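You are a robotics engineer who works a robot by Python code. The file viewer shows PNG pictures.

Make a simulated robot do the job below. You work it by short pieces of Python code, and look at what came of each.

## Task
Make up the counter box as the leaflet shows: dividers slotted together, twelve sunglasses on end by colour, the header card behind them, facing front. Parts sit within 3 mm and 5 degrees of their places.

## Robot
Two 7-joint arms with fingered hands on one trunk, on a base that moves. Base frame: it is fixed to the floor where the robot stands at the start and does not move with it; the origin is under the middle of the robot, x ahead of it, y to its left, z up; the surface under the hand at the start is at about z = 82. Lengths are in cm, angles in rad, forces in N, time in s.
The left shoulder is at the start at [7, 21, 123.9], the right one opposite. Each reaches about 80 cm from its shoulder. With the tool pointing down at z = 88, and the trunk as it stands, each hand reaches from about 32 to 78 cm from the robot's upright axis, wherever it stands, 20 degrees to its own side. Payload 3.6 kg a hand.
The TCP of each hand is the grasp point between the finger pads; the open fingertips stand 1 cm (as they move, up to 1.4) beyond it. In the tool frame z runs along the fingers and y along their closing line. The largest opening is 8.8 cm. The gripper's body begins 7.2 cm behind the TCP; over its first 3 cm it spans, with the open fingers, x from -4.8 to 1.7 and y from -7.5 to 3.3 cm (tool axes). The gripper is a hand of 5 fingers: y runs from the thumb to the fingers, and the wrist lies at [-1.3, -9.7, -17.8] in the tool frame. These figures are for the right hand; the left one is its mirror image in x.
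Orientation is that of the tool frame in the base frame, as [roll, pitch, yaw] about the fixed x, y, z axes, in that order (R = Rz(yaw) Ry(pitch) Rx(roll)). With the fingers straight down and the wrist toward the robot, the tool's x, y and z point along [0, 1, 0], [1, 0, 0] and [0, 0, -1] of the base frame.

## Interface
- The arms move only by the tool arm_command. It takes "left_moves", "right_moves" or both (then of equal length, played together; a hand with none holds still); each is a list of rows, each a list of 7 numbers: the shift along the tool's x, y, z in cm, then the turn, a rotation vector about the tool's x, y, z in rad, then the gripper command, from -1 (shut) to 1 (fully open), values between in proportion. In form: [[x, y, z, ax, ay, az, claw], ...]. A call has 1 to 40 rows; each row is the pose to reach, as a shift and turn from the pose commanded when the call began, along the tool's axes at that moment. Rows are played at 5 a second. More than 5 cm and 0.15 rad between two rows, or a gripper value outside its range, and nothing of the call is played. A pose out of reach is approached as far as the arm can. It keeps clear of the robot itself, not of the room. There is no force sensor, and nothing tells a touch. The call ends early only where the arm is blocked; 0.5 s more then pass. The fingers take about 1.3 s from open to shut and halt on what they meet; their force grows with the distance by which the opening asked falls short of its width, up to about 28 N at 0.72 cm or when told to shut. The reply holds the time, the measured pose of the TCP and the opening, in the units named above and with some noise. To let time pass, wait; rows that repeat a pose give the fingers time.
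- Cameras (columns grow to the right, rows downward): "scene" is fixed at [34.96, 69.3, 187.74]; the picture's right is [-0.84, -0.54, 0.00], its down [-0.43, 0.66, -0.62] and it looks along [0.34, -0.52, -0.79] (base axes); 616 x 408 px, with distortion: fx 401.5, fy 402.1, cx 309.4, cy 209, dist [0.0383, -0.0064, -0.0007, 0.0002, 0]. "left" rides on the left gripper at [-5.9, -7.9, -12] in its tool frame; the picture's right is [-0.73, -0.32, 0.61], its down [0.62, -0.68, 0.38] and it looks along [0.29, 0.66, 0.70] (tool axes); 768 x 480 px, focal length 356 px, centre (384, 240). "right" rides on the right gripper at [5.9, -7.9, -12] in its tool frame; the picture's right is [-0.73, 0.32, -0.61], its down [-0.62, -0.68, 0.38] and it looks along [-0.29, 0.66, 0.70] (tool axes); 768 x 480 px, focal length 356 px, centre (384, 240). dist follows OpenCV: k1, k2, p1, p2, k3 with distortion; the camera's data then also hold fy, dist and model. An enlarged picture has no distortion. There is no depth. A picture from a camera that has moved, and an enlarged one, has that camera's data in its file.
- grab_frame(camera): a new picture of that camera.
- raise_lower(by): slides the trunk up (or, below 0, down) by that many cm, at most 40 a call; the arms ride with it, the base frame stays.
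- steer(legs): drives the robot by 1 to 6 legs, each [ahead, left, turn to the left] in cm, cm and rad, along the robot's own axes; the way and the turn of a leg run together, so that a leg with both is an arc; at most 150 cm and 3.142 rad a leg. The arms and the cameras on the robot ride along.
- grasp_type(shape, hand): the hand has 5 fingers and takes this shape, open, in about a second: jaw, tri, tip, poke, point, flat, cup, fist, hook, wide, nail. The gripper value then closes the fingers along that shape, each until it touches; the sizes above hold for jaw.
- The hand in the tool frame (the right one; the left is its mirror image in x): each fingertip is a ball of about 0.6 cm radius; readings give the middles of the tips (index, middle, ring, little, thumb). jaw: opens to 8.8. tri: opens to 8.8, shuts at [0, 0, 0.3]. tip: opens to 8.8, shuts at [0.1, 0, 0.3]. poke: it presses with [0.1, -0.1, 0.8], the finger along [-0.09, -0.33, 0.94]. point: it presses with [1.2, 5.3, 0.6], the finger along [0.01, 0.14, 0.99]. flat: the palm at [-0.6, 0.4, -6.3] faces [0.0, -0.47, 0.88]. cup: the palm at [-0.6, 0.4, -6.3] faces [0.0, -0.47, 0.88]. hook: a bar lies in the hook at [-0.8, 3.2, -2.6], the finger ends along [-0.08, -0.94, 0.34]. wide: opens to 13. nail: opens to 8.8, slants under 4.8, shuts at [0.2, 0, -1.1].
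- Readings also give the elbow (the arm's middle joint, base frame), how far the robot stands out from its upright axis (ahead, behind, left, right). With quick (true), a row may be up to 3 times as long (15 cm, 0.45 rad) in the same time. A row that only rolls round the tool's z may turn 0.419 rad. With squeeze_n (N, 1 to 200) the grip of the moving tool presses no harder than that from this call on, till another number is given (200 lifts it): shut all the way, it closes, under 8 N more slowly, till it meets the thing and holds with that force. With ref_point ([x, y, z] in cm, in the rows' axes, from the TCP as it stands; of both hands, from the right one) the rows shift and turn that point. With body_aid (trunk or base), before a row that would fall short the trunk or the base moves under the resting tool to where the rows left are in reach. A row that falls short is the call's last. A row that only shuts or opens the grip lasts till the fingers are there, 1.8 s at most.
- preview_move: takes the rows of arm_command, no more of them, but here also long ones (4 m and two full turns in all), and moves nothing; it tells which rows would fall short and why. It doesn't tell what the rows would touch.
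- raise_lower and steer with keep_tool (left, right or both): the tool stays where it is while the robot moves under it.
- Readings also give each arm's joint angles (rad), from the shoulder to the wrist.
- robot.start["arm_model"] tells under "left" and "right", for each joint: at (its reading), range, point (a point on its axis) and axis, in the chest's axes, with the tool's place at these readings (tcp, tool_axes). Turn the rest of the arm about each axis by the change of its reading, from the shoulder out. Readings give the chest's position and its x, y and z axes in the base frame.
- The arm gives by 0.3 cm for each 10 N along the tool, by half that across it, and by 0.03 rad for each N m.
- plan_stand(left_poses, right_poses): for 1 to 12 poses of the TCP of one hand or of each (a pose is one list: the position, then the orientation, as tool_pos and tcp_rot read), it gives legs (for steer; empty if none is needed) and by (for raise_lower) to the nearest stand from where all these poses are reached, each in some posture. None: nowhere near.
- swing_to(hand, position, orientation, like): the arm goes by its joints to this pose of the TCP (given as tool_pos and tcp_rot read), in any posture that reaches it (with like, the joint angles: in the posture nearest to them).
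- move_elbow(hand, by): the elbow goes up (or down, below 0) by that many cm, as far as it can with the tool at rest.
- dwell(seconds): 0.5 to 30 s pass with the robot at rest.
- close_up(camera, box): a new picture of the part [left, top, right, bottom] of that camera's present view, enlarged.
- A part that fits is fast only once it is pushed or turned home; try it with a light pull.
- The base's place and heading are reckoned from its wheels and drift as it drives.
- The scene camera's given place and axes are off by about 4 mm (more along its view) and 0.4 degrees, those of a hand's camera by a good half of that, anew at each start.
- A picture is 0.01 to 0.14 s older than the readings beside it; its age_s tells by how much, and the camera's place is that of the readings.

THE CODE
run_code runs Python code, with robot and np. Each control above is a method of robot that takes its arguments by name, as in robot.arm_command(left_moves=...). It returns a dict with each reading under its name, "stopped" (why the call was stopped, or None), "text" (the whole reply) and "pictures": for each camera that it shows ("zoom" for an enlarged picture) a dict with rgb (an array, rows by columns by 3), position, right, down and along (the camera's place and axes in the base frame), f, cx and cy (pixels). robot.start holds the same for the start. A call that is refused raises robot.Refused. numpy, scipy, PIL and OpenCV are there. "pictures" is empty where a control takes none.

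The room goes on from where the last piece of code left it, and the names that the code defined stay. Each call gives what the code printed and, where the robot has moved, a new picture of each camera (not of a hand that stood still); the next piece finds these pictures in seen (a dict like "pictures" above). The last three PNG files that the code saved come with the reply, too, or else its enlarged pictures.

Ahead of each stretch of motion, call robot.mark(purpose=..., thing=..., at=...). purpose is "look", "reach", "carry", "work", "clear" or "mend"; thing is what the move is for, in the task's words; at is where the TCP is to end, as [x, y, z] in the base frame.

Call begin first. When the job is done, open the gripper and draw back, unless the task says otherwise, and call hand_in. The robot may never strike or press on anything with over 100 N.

Request:
begin()

```text
The code runs in /workdir/runs/start0.
clock: 0.0
left_tool_pos: [44.84, 30.76, 113.0]
left_tcp_rot: [-3.141, -0.001, 1.571]
left_width: 8.77
left_shape: jaw
left_fingertips: [[-0.46, 4.9, 0.16], [0.87, 5.01, 0.34], [2.27, 4.99, 0.0], [3.61, 4.82, -1.58], [0.02, -5.02, 0.18]]
left_joint angles: [1.103, 1.405, -0.806, 2.265, 1.23, -1.408, 0.822]
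left_elbow: [14.35, 50.69, 122.59]
right_tool_pos: [55.16, -13.5, 115.48]
right_tcp_rot: [-3.14, 0.001, 1.572]
right_width: 8.76
right_shape: jaw
right_fingertips: [[0.51, 4.92, 0.15], [-0.91, 5.0, 0.25], [-2.31, 4.9, 0.01], [-3.56, 4.85, -1.59], [0.08, -5.05, 0.14]]
right_joint angles: [1.799, 0.756, -1.553, 1.887, 1.196, -1.412, 1.157]
right_elbow: [30.51, -39.75, 129.58]
trunk travel left (down, up): [-77.5, 16.5]
robot x, y, heading: [-0.01, 0.38, -0.001]
stands out: [61.6, 26.7, 58.1, 46.1]
chest position: [0.37, 0.1, 123.97]
chest axes: [[1.0, 0.0, -0.0025], [0.0, 1.0, -0.0006], [0.0025, 0.0006, 1.0]]
at 0 s; pictures: scene, right, left
```

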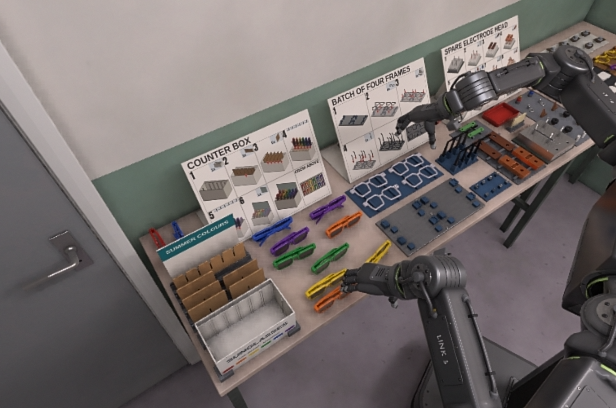

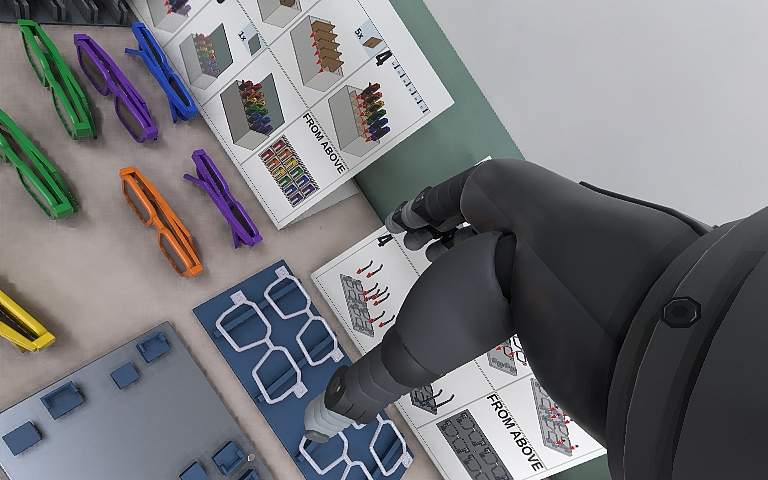

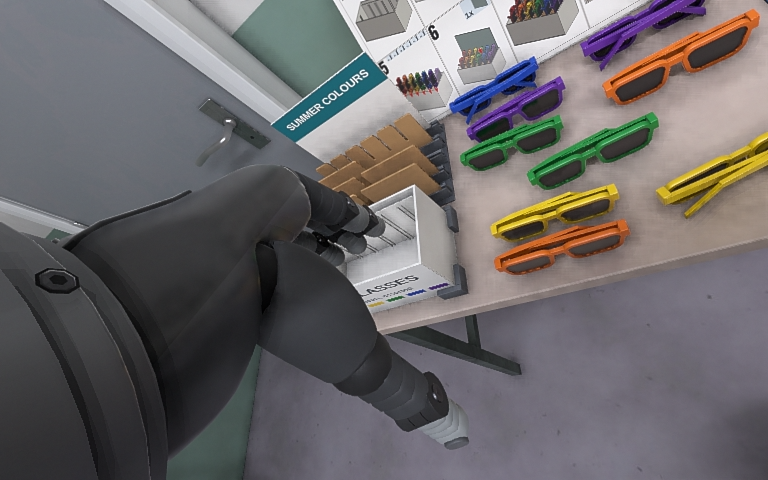

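```python
from PIL import Image
import cv2, json
print({k:(v if k not in('pictures',) else '') for k,v in robot.start.items()})
def save(p,name):
    Image.fromarray(p['rgb']).save(name)
r=robot.close_up(camera='scene',box=[175,100,345,240]); p=r['pictures']['zoom']; print(p['rgb'].shape,{k:v for k,v in p.items() if k!='rgb'}); save(p,'a.png')
r=robot.close_up(camera='scene',box=[140,205,320,390]); p=r['pictures']['zoom']; print(p['rgb'].shape,{k:v for k,v in p.items() if k!='rgb'}); save(p,'b.png')
r=robot.close_up(camera='right',box=[130,0,460,230]); p=r['pictures']['zoom']; print(p['rgb'].shape,{k:v for k,v in p.items() if k!='rgb'}); save(p,'c.png')
```

```text
{'stopped': None, 'text': 'clock: 0.0\nleft_tool_pos: [44.84, 30.76, 113.0]\nleft_tcp_rot: [-3.141, -0.001, 1.571]\nleft_width: 8.77\nleft_shape: jaw\nleft_fingertips: [[-0.46, 4.9, 0.16], [0.87, 5.01, 0.34], [2.27, 4.99, 0.0], [3.61, 4.82, -1.58], [0.02, -5.02, 0.18]]\nleft_joint angles: [1.103, 1.405, -0.806, 2.265, 1.23, -1.408, 0.822]\nleft_elbow: [14.35, 50.69, 122.59]\nright_tool_pos: [55.16, -13.5, 115.48]\nright_tcp_rot: [-3.14, 0.001, 1.572]\nright_width: 8.76\nright_shape: jaw\nright_fingertips: [[0.51, 4.92, 0.15], [-0.91, 5.0, 0.25], [-2.31, 4.9, 0.01], [-3.56, 4.85, -1.59], [0.08, -5.05, 0.14]]\nright_joint angles: [1.799, 0.756, -1.553, 1.887, 1.196, -1.412, 1.157]\nright_elbow: [30.51, -39.75, 129.58]\ntrunk travel left (down, up): [-77.5, 16.5]\nrobot x, y, heading: [-0.01, 0.38, -0.001]\nstands out: [61.6, 26.7, 58.1, 46.1]\nchest position: [0.37, 0.1, 123.97]\nchest axes: [[1.0, 0.0, -0.0025], [0.0, 1.0, -0.0006], [0.0025, 0.0006, 1.0]]', 'clock': 0.0, 'left_tool_pos': [44.84, 30.76, 113.0], 'left_tcp_rot': [-3.141, -0.001, 1.571], 'left_width': 8.77, 'left_shape': 'jaw', 'left_fingertips':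 [[-0.46, 4.9, 0.16], [0.87, 5.01, 0.34], [2.27, 4.99, 0.0], [3.61, 4.82, -1.58], [0.02, -5.02, 0.18]], 'left_joint angles': [1.103, 1.405, -0.806, 2.265, 1.23, -1.408, 0.822], 'left_elbow': [14.35, 50.69, 122.59], 'right_tool_pos': [55.16, -13.5, 115.48], 'right_tcp_rot': [-3.14, 0.001, 1.572], 'right_width': 8.76, 'right_shape': 'jaw', 'right_fingertips': [[0.51, 4.92, 0.15], [-0.91, 5.0, 0.25], [-2.31, 4.9, 0.01], [-3.56, 4.85, -1.59], [0.08, -5.05, 0.14]], 'right_joint angles': [1.799, 0.756, -1.553, 1.887, 1.196, -1.412, 1.157], 'right_elbow': [30.51, -39.75, 129.58], 'trunk travel left (down, up)': [-77.5, 16.5], 'robot x, y, heading': [-0.01, 0.38, -0.001], 'stands out': [61.6, 26.7, 58.1, 46.1], 'chest position': [0.37, 0.1, 123.97], 'chest axes': [[1.0, 0.0, -0.0025], [0.0, 1.0, -0.0006], [0.0025, 0.0006, 1.0]], 'pictures': '', 'arm_model': {'left': {'at': [1.10252, 1.40412, -0.80617, 2.26509, 1.23098, -1.40848, 0.82275], 'range': [[-1.15192, 2.96706], [-0.40143, 2.56563], [-2.56563, 2.56563], [0.03491, 2.51327], [-2.86234, 2.86234], [-1.41372, 1.41372], [-3.00197, 3.00197]], 'point': [[6.69, 14.16, 0.04], [6.69, 20.95, 0.04], [8.05, 30.03, -0.64], [13.99, 50.86, -1.35], [21.98, 46.1, 1.62], [34.52, 31.78, 7.1], [37.84, 31.79, 2.72]], 'axis': [[0.0, -1.0, -0.0006], [0.4491, -0.0006, 0.8935], [-0.1482, -0.9862, 0.0739], [0.2858, -0.1142, -0.9515], [-0.6328, 0.7231, -0.2769], [-0.5832, -0.6804, -0.4438], [-0.6048, -0.001, 0.7964]], 'slides': [False, False, False, False, False, False, False], 'tcp': [44.27, 30.54, -10.64], 'tool_axes': [[-0.0008, 1.0, 0.0007], [1.0, 0.0008, 0.0038], [0.0038, 0.0007, -1.0]]}, 'right': {'at': [1.79996, 0.7566, -1.55264, 1.88653, 1.19538, -1.41267, 1.15733], 'range': [[-1.15192, 2.96706], [-0.40143, 2.56563], [-2.56563, 2.56563], [0.03491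, 2.51327], [-2.86234, 2.86234], [-1.41372, 1.41372], [-3.00197, 3.00197]], 'point': [[6.69, -14.31, 0.02], [6.69, -21.11, 0.02], [13.2, -27.42, 1.55], [30.33, -40.05, 5.64], [36.72, -32.87, 7.33], [44.87, -14.96, 9.62], [48.2, -14.96, 5.24]], 'axis': [[0.0, -1.0, -0.0006], [0.2296, 0.0006, -0.9733], [0.7078, -0.6866, 0.1665], [-0.2417, -0.0138, 0.9702], [0.4112, 0.9042, 0.1153], [0.729, -0.4022, 0.5538], [0.6051, 0.0004, -0.7962]], 'slides': [False, False, False, False, False, False, False], 'tcp': [54.63, -13.69, -8.12], 'tool_axes': [[0.0, 1.0, 0.0006], [1.0, 0.0, 0.0041], [0.0041, 0.0006, -1.0]]}}}
(411, 616, 3) {'position': array([ 34.96,  69.3 , 187.74]), 'right': array([-0.8399, -0.5428,  0.    ]), 'down': array([-0.4264,  0.6598, -0.6188]), 'along': array([ 0.3359, -0.5197, -0.7856]), 'f': 1183.5, 'cx': 452.8, 'cy': 319.5, 'age_s': 0.1}
(411, 616, 3) {'position': array([ 34.96,  69.3 , 187.74]), 'right': array([-0.8399, -0.5428,  0.    ]), 'down': array([-0.4264,  0.6598, -0.6188]), 'along': array([ 0.3359, -0.5197, -0.7856]), 'f': 898.3, 'cx': 484.4, 'cy': 8.8, 'age_s': 0.1}
(480, 768, 3) {'position': array([ 47.28,  -7.62, 127.6 ]), 'right': array([ 0.3231, -0.7255,  0.6077]), 'down': array([-0.6811, -0.6241, -0.3829]), 'along': array([ 0.6571, -0.2902, -0.6958]), 'f': 743.2, 'cx': 569.7, 'cy': 500.9, 'age_s': 0.038}
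at 0 s; pictures: a.png, b.png, c.png
```

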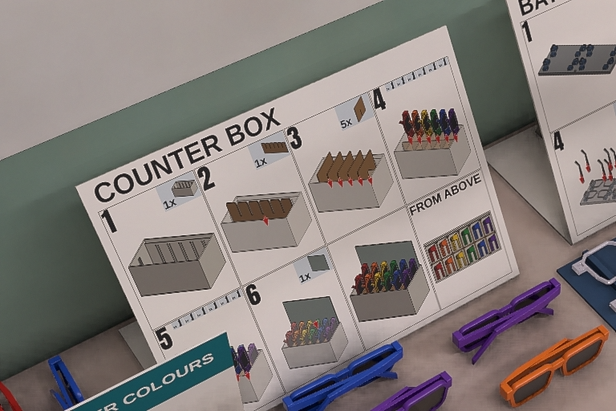

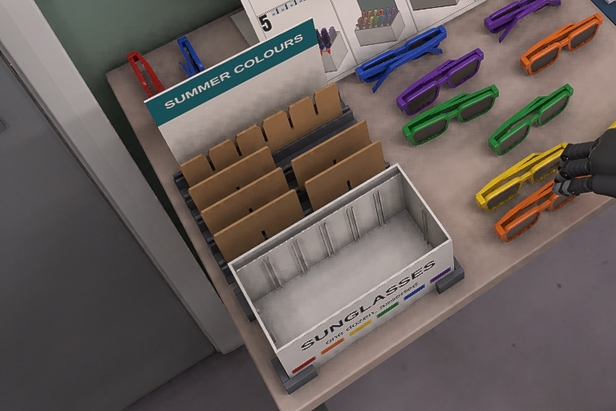

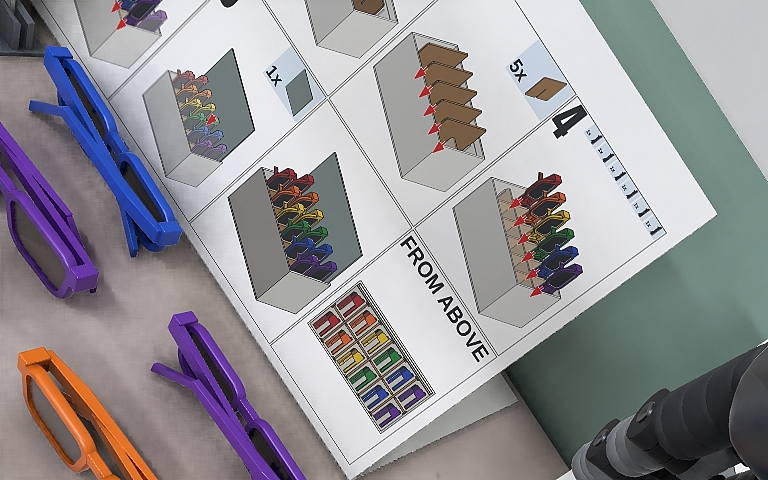

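```python
def zoom(cam,box,name=None):
    r=robot.close_up(camera=cam,box=box); p=r['pictures']['zoom']
    if name: save(p,name)
    return p
p=zoom('right',[235,120,345,215],'a.png')
p=zoom('right',[310,65,440,170],'b.png')
p=zoom('right',[170,10,300,160],'c.png')
```

```text
at 0 s; pictures: a.png, b.png, c.png
```

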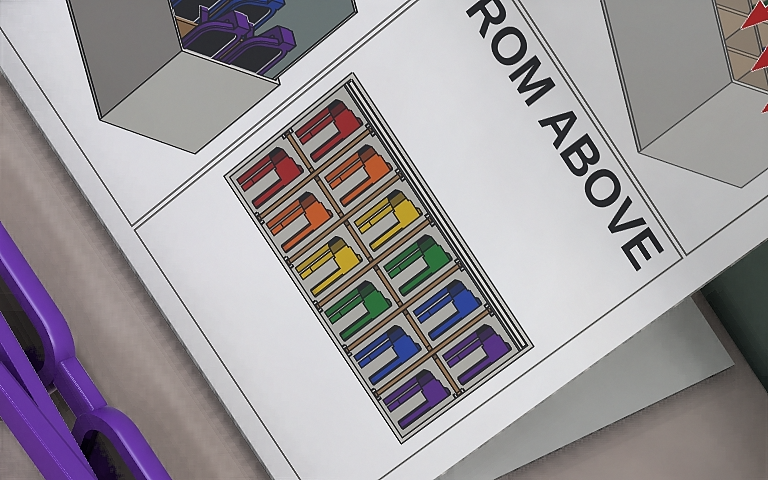

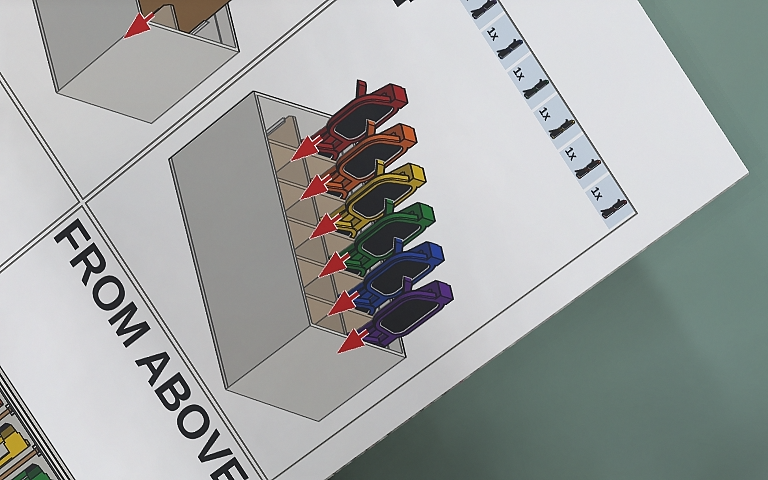

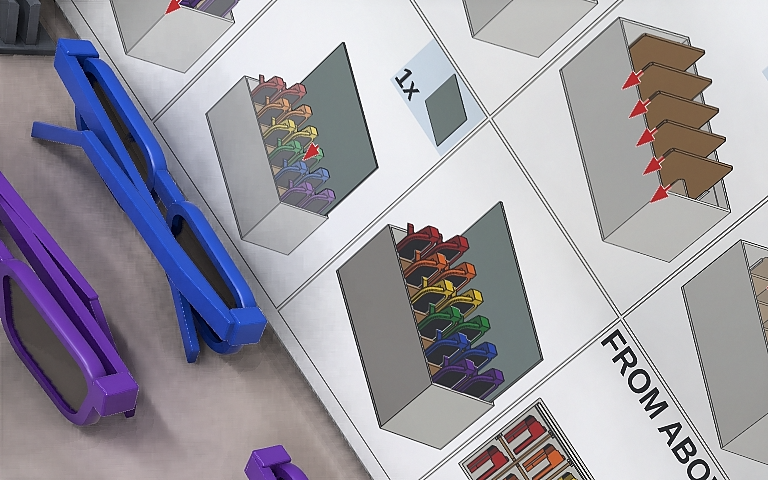

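```python
p=zoom('scene',[185,140,280,205],'a.png')
p=zoom('scene',[245,115,340,180],'b.png')
p=zoom('scene',[240,165,335,230],'c.png')
```

```text
at 0 s; pictures: a.png, b.png, c.png
```

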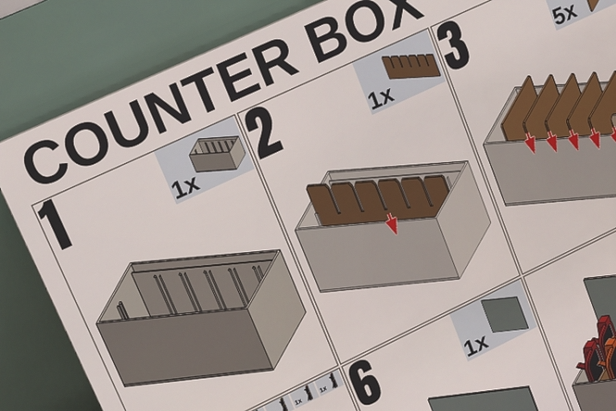

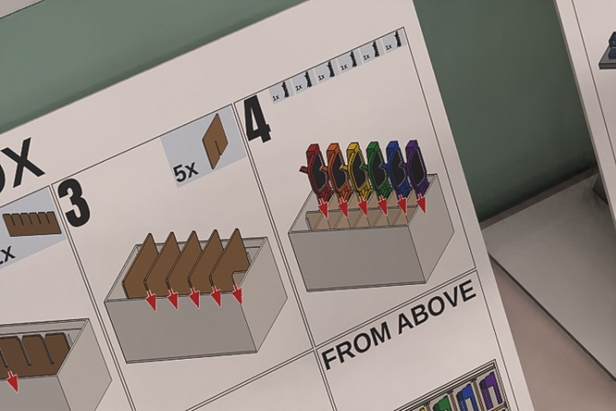

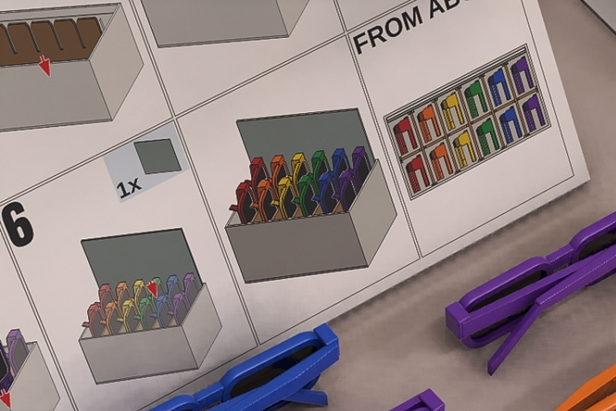

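```python
p=zoom('scene',[185,270,305,385],'a.png')
p=zoom('scene',[150,210,275,325],'b.png')
p=zoom('scene',[240,185,400,325],'c.png')
```

```text
at 0 s; pictures: a.png, b.png, c.png
```

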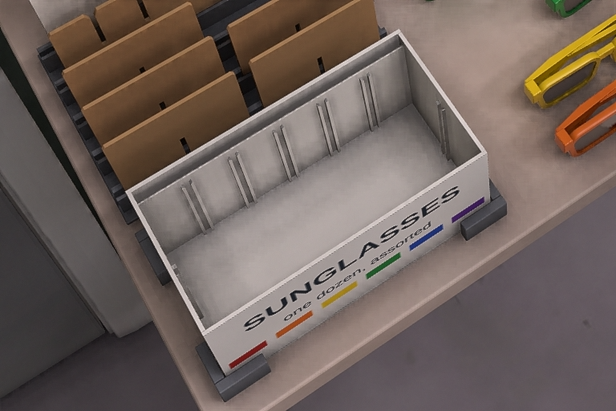

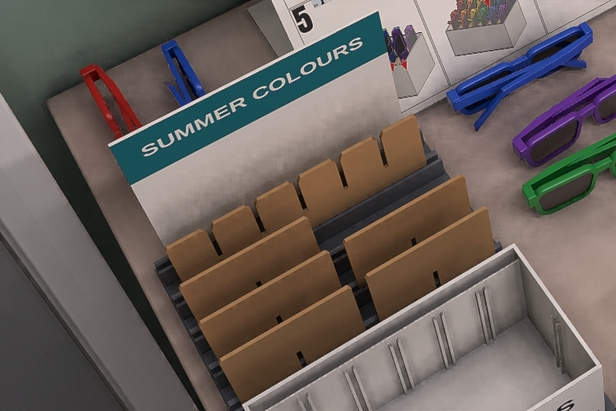

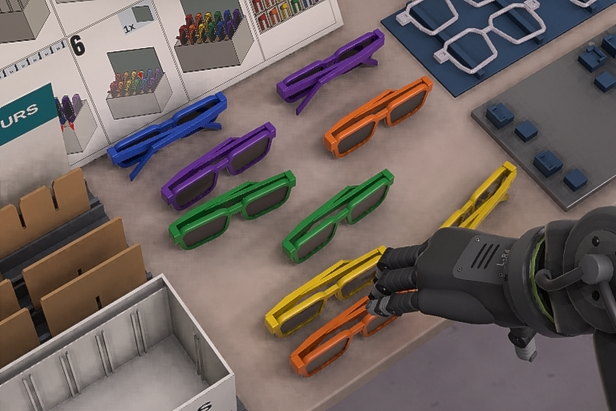

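```python
p=zoom('left',[270,50,480,230],'a.png')
p=zoom('left',[330,170,490,320],'b.png')
p=zoom('left',[440,0,768,290],'c.png')
```

```text
at 0 s; pictures: a.png, b.png, c.png
```

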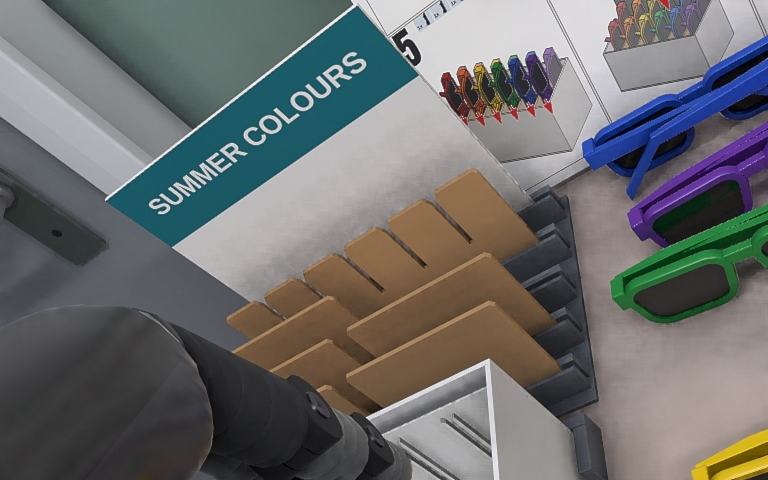

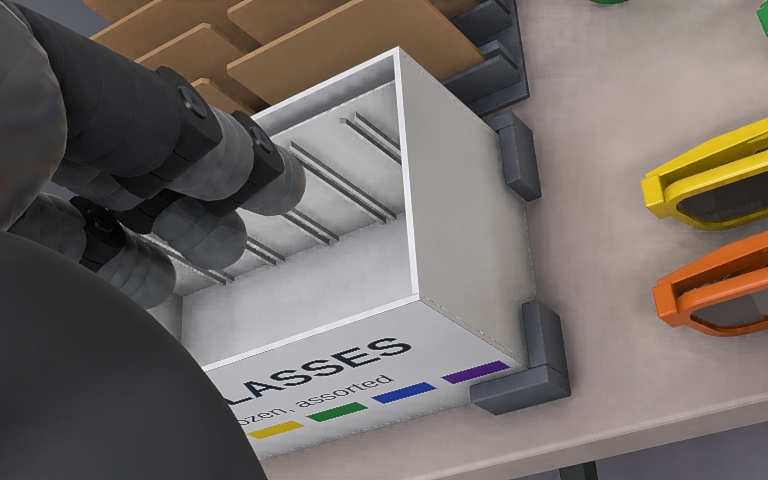

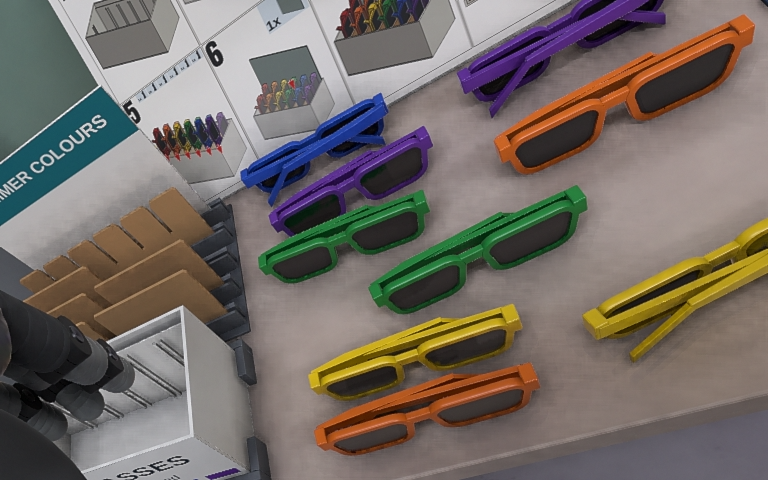

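```python
from scipy.spatial.transform import Rotation as Rot
from scipy.optimize import least_squares
np.set_printoptions(precision=2,suppress=True,linewidth=160)
def ray(p,u,v):
    if 'dist' in p and p.get('dist') is not None:
        K=np.array([[p['f'],0,p['cx']],[0,p.get('fy',p['f']),p['cy']],[0,0,1]])
        x,y=cv2.undistortPoints(np.array([[[u,v]]],float),K,np.array(p['dist'],float))[0,0]
    else:
        x,y=(u-p['cx'])/p['f'],(v-p['cy'])/p['f']
    d=np.array(p['along'])+x*np.array(p['right'])+y*np.array(p['down'])
    return np.array(p['position'],float),d/np.linalg.norm(d)
def onz(p,u,v,z):
    o,d=ray(p,u,v); return o+d*(z-o[2])/d[2]
def proj(p,X):
    X=np.atleast_2d(np.array(X,float))-np.array(p['position'])
    z=X@np.array(p['along']); x=X@np.array(p['right'])/z; y=X@np.array(p['down'])/z
    if p.get('dist') is not None:
        k1,k2,p1,p2,k3=p['dist']; r2=x*x+y*y; c=1+k1*r2+k2*r2**2+k3*r2**3
        x,y=x*c+2*p1*x*y+p2*(r2+2*x*x), y*c+p1*(r2+2*y*y)+2*p2*x*y
    return np.c_[x*p['f']+p['cx'],y*p.get('fy',p['f'])+p['cy']]
def tri(*obs):
    A=np.zeros((3,3));b=np.zeros(3);rs=[]
    for p,u,v in obs:
        o,d=ray(p,u,v);M=np.eye(3)-np.outer(d,d);A+=M;b+=M@o;rs.append((o,M))
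    X=np.linalg.solve(A,b)
    return X,[round(float(np.linalg.norm(M@(X-o))),2) for o,M in rs]
S0=robot.start['pictures']
for k,p in S0.items(): print(k,{a:b for a,b in p.items() if a!='rgb'})
sA=zoom('scene',[185,270,305,385]); sB=zoom('scene',[150,210,275,325]); sC=zoom('scene',[240,185,400,325])
lA=zoom('left',[270,50,480,230]); lB=zoom('left',[330,170,490,320]); lC=zoom('left',[440,0,768,290])
print('box back right top',tri((sA,400,31),(lB,398,47)))
print('box front right top',tri((sA,487,153),(lB,418,296)))
print('card TL',tri((sB,109,145),(lA,106,200)))
print('card TR',tri((sB,379,12),(lA,357,5)))
print('long div TR',tri((sB,414,115),(lA,474,168)))
print('long div TL',tri((sB,166,247),(lA,227,319)))
print('cross1 TR',tri((sB,486,208),(lA,492,302)))
print('cross1 TL',tri((sB,366,275),(lA,347,376)))
print('cross2 TR',tri((sB,463,176),(lA,488,253)))
print('cross2 TL',tri((sB,344,241),(lA,347,329)))
```

```text
scene {'position': array([ 34.96,  69.3 , 187.74]), 'right': array([-0.84, -0.54,  0.  ]), 'down': array([-0.43,  0.66, -0.62]), 'along': array([ 0.34, -0.52, -0.79]), 'f': 401.5, 'cx': 309.4, 'cy': 209.0, 'fy': 402.1, 'dist': array([ 0.04, -0.01, -0.  ,  0.  ,  0.  ]), 'model': 'radial', 'age_s': 0.1}
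right {'position': array([ 47.28,  -7.62, 127.6 ]), 'right': array([ 0.32, -0.73,  0.61]), 'down': array([-0.68, -0.62, -0.38]), 'along': array([ 0.66, -0.29, -0.7 ]), 'f': 356.1, 'cx': 384.0, 'cy': 240.0, 'age_s': 0.038}
left {'position': array([ 36.88,  24.73, 125.01]), 'right': array([-0.32, -0.73, -0.61]), 'down': array([-0.68,  0.62, -0.39]), 'along': array([ 0.66,  0.29, -0.7 ]), 'f': 356.1, 'cx': 384.0, 'cy': 240.0, 'age_s': 0.03}
box back right top (array([71.99, 31.1 , 91.88]), [0.25, 0.25])
box front right top (array([61.24, 35.55, 91.79]), [0.26, 0.26])
card TL (array([ 96.78,  44.29, 101.72]), [0.1, 0.1])
card TR (array([ 88.29,  24.81, 101.97]), [0.2, 0.2])
long div TR (array([85.98, 25.78, 91.17]), [0.24, 0.24])
long div TL (array([94.25, 45.27, 90.94]), [0.12, 0.12])
cross1 TR (array([76.05, 29.44, 91.07]), [0.24, 0.24])
cross1 TL (array([80.14, 38.85, 90.94]), [0.18, 0.18])
cross2 TR (array([79.28, 28.1 , 91.09]), [0.28, 0.28])
cross2 TL (array([83.38, 37.53, 90.99]), [0.23, 0.23])
at 0 s; pictures: 020_zoom.png, 021_zoom.png, 022_zoom.png
```

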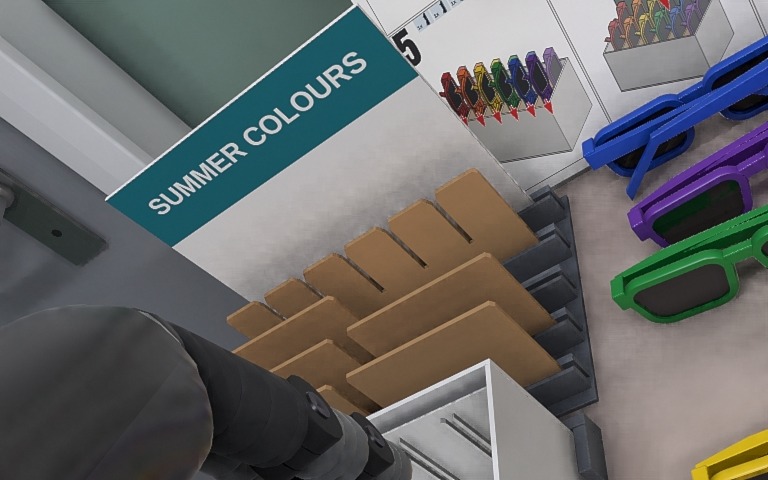

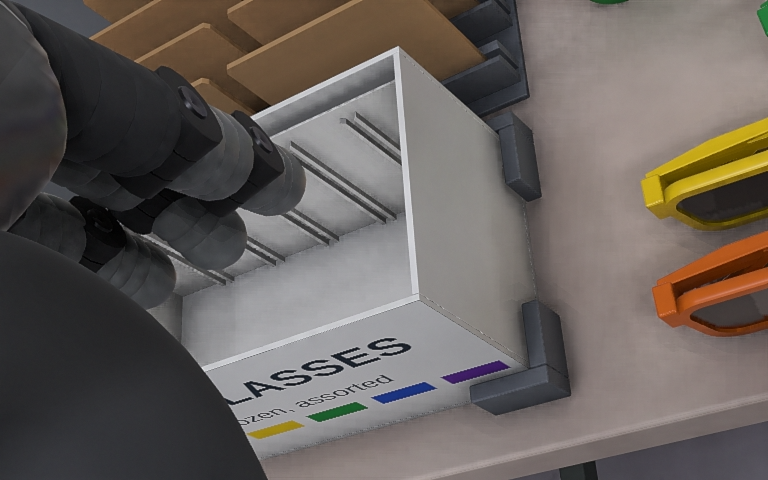

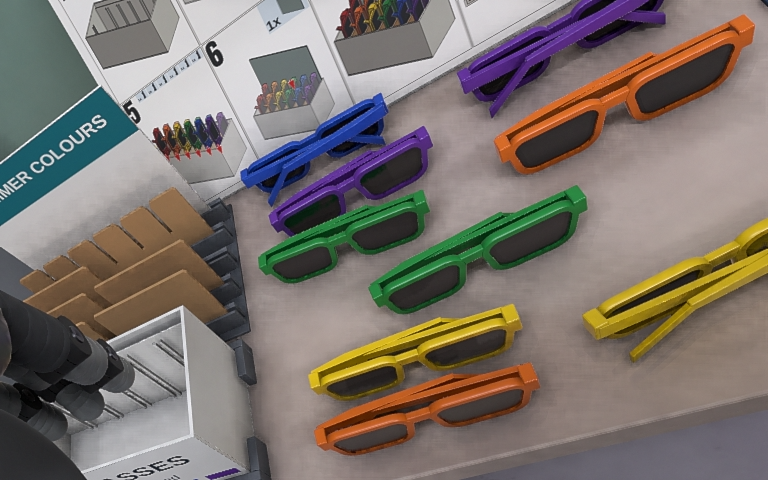

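```python
TH=np.radians(-23.0)
U=np.array([np.cos(TH),np.sin(TH),0]);V=np.array([-np.sin(TH),np.cos(TH),0]);Z=np.array([0,0,1.])
RT=np.c_[U,V,Z]
def T(X): return np.array(X,float)@RT      # base -> table coords (u,v,z)
def B(X): return np.array(X,float)@RT.T
def ortho(ps,z,u0,u1,v0,v1,s=12,grid=5):
    H=int((u1-u0)*s);W=int((v1-v0)*s)
    uu,vv=np.meshgrid(u1-(np.arange(H)+.5)/s,v1-(np.arange(W)+.5)/s,indexing='ij')
    X=B(np.c_[uu.ravel(),vv.ravel(),np.full(H*W,z)])
    out=np.zeros((H,W,3),np.uint8)
    for p in ps:
        q=proj(p,X).astype(np.float32).reshape(H,W,2)
        im=cv2.remap(p['rgb'],q[...,0],q[...,1],cv2.INTER_CUBIC)
        h,w=p['rgb'].shape[:2]
        m=(q[...,0]>=0)&(q[...,0]<w-1)&(q[...,1]>=0)&(q[...,1]<h-1)&(((X-p['position'])@p['along']).reshape(H,W)>0)
        out[m]=im[m]
    if grid:
        for u in np.arange(np.ceil(u0/grid)*grid,u1,grid):
            y=int((u1-u)*s); cv2.line(out,(0,y),(12,y),(255,255,0),1); cv2.putText(out,'%g'%u,(14,y+4),0,.4,(255,255,0),1)
            for v in np.arange(np.ceil(v0/grid)*grid,v1,grid):
                cv2.circle(out,(int((v1-v)*s),y),1,(0,255,255),-1)
        for v in np.arange(np.ceil(v0/grid)*grid,v1,grid):
            x=int((v1-v)*s); cv2.line(out,(x,0),(x,12),(255,255,0),1); cv2.putText(out,'%g'%v,(x-8,24),0,.4,(255,255,0),1)
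    return out
sD=zoom('scene',[125,195,215,265])
Image.fromarray(ortho([S0['scene'],sC,sB,sA,sD],82,25,115,-15,100,s=9)).save('a.png')
save(sD,'b.png')
rA=zoom('right',[0,0,290,290]); save(rA,'c.png')
for n,X in [('BR',[71.99,31.1,91.88]),('FR',[61.24,35.55,91.79]),('cardL',[96.78,44.29,101.72]),('cardR',[88.29,24.81,101.97]),('longR',[85.98,25.78,91.17]),('longL',[94.25,45.27,90.94]),('c1R',[76.05,29.44,91.07]),('c1L',[80.14,38.85,90.94]),('c2R',[79.28,28.1,91.09]),('c2L',[83.38,37.53,90.99])]: print(n,T(X))
```

```text
BR [54.12 56.76 91.88]
FR [42.48 56.65 91.79]
cardL [ 71.78  78.58 101.72]
cardR [ 71.58  57.34 101.97]
longR [69.07 57.33 91.17]
longL [69.07 78.5  90.94]
c1R [58.5  56.81 91.07]
c1L [58.59 67.07 90.94]
c2R [62.   56.84 91.09]
c2L [62.09 67.13 90.99]
at 0 s; pictures: a.png, b.png, c.png
```

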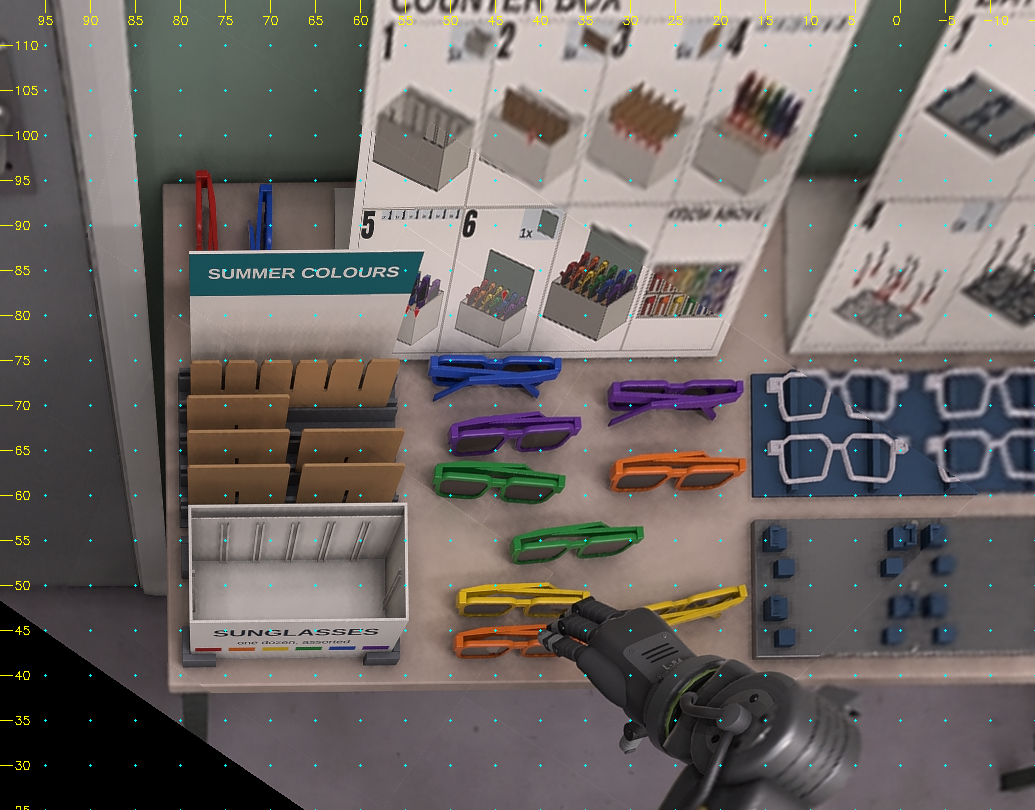

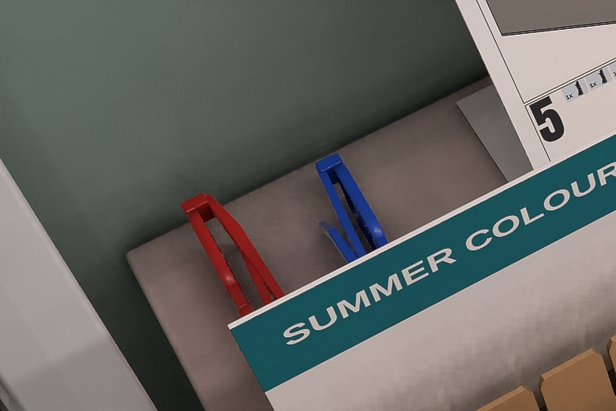

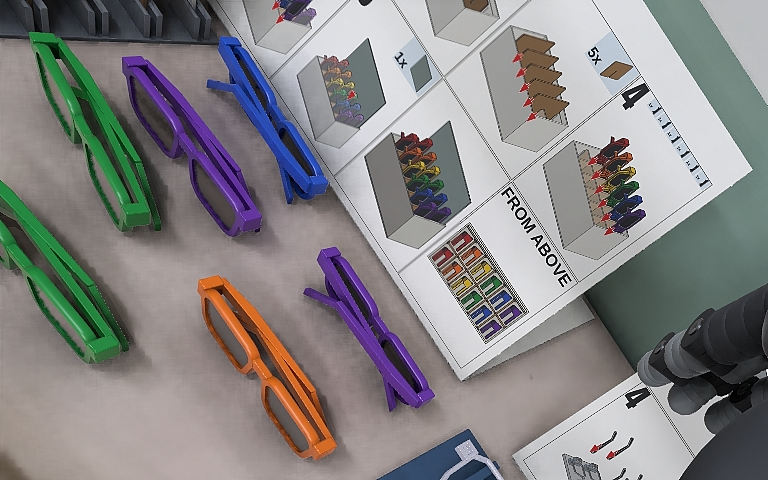

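```python
p=zoom('right',[250,130,330,212]); 
save(p,'t.png')
q=zoom('right',[235,120,345,215])
# corners of box in q: back-left(354,72), back-right(534,347), front-right(401,443), front-left(223,176)
def tr(p0,p1,uv):
    o,d=ray(p0,*uv); return proj(p1,o+d*50)[0]
src=np.float32([tr(q,p,c) for c in [(354,72),(534,347),(401,443),(223,176)]])
s=50
dst=np.float32([[1,1],[23,1],[23,12.6],[1,12.6]])*s
im=cv2.warpPerspective(p['rgb'],cv2.getPerspectiveTransform(src,dst),(24*s,int(13.6*s)),flags=cv2.INTER_CUBIC)
Image.fromarray(im).save('a.png')
g1=zoom('left',[595,0,768,110],'b.png')
g2=zoom('right',[110,135,275,290],'c.png')
```

```text
at 0 s; pictures: a.png, b.png, c.png
```

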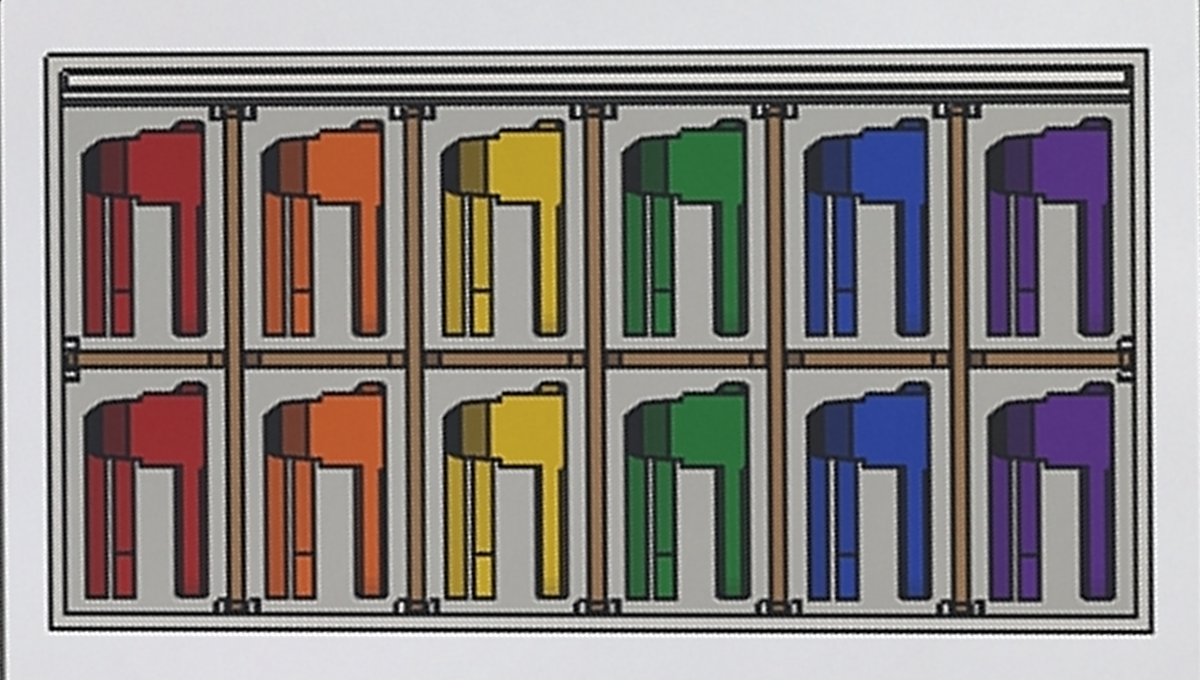

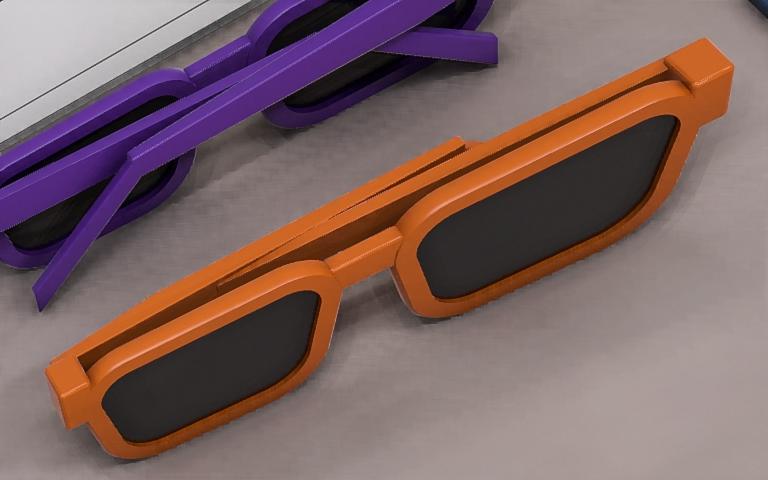

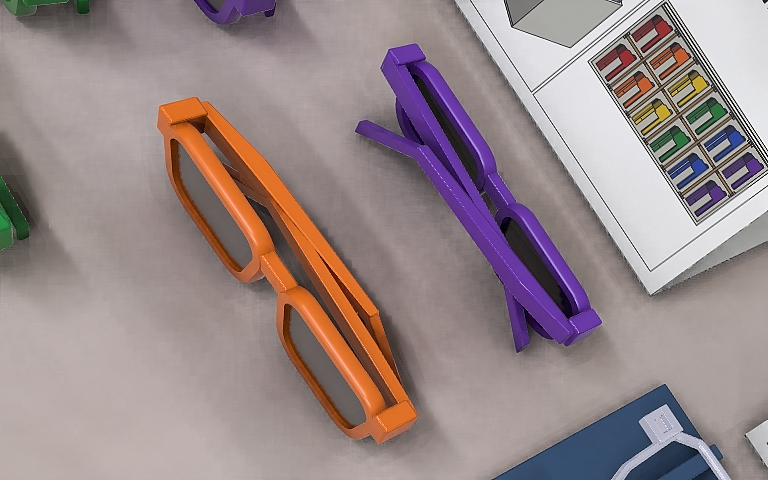

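```python
import time, os
print(os.cpu_count())
AM=robot.start['arm_model']
def rodr(a,t):
    K=np.array([[0,-a[2],a[1]],[a[2],0,-a[0]],[-a[1],a[0],0]]); return np.eye(3)+np.sin(t)*K+(1-np.cos(t))*K@K
ARM={}
for h in AM:
    m=AM[h]; ax=np.array(m['axis']); ax/=np.linalg.norm(ax,axis=1)[:,None]
    R0=np.array(m['tool_axes']).T; u_,s_,v_=np.linalg.svd(R0); R0=u_@v_
    ARM[h]=dict(at=np.array(m['at']),rng=np.array(m['range']),pt=np.array(m['point']),ax=ax,tcp=np.array(m['tcp']),R0=R0)
def fk(h,q):
    m=ARM[h];R=np.eye(3);t=np.zeros(3);P=[];A=[]
    for i in range(7):
        P.append(R@m['pt'][i]+t);A.append(R@m['ax'][i])
        Ri=rodr(m['ax'][i],q[i]-m['at'][i]); t=t+R@(m['pt'][i]-Ri@m['pt'][i]); R=R@Ri
    return R@m['tcp']+t,R@m['R0'],np.array(P),np.array(A)
for h in ARM:
    p,R,P,A=fk(h,np.zeros(7)); print(h,p,R,P,A,sep='\n')
save(zoom('scene',[330,225,490,335]),'a.png')
save(zoom('scene',[390,260,616,408]),'b.png')
save(zoom('scene',[385,40,600,180]),'c.png')
```

```text
2
left
[  3.91  19.75 -79.8 ]
[[ 0.   0.8 -0.6]
 [ 1.   0.   0. ]
 [ 0.  -0.6 -0.8]]
[[  6.69  14.16   0.04]
 [  6.69  20.95   0.04]
 [  6.71  20.96  -9.16]
 [  9.67  20.98 -30.63]
 [  6.79  20.99 -39.96]
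 [  6.83  21.   -59.77]
 [  6.84  21.01 -65.26]]
[[ 0. -1. -0.]
 [ 1. -0.  0.]
 [-0. -0.  1.]
 [-0. -1. -0.]
 [-0. -0.  1.]
 [-0. -1. -0.]
 [-0. -0.  1.]]
right
[  3.92 -19.81 -79.82]
[[-0.   0.8 -0.6]
 [ 1.   0.   0. ]
 [ 0.  -0.6 -0.8]]
[[  6.69 -14.31   0.02]
 [  6.69 -21.11   0.01]
 [  6.72 -21.1   -9.18]
 [  9.68 -21.09 -30.65]
 [  6.79 -21.08 -39.97]
 [  6.84 -21.08 -59.78]
 [  6.85 -21.08 -65.28]]
[[ 0. -1. -0.]
 [-1.  0. -0.]
 [ 0.  0. -1.]
 [-0. -1. -0.]
 [ 0.  0. -1.]
 [-0. -1. -0.]
 [ 0.  0. -1.]]
at 0 s; pictures: a.png, b.png, c.png
```

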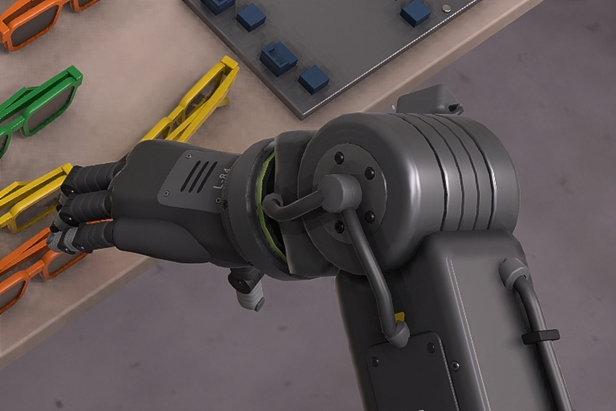

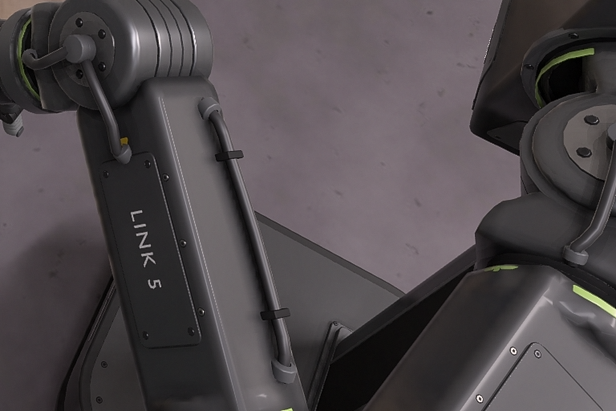

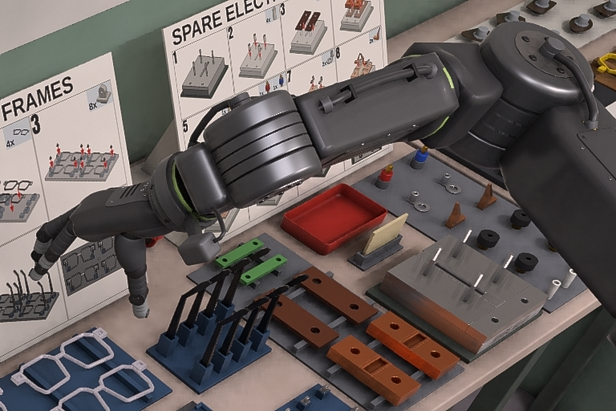

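```python
sE=zoom('scene',[330,240,616,408]); sF=zoom('scene',[0,200,330,408]); sG=zoom('scene',[450,100,616,270])
lD=zoom('left',[330,260,620,440])
a=ortho([S0['scene'],sE,sF,sG],20,-30,110,-60,150,s=4,grid=10)
b=ortho([S0['left'],lD],0,-30,110,-60,150,s=4,grid=10)
Image.fromarray(np.vstack([a,b])).save('a.png')
save(lD,'b.png')
print(T([0,0.38,0]),T(S0['scene']['position']),T(robot.start['left_tool_pos']),T(robot.start['right_tool_pos']))
```

```text
[-0.15  0.35  0.  ] [  5.1   77.45 187.74] [ 29.26  45.84 113.  ] [ 56.05   9.13 115.48]
at 0 s; pictures: a.png, b.png
```

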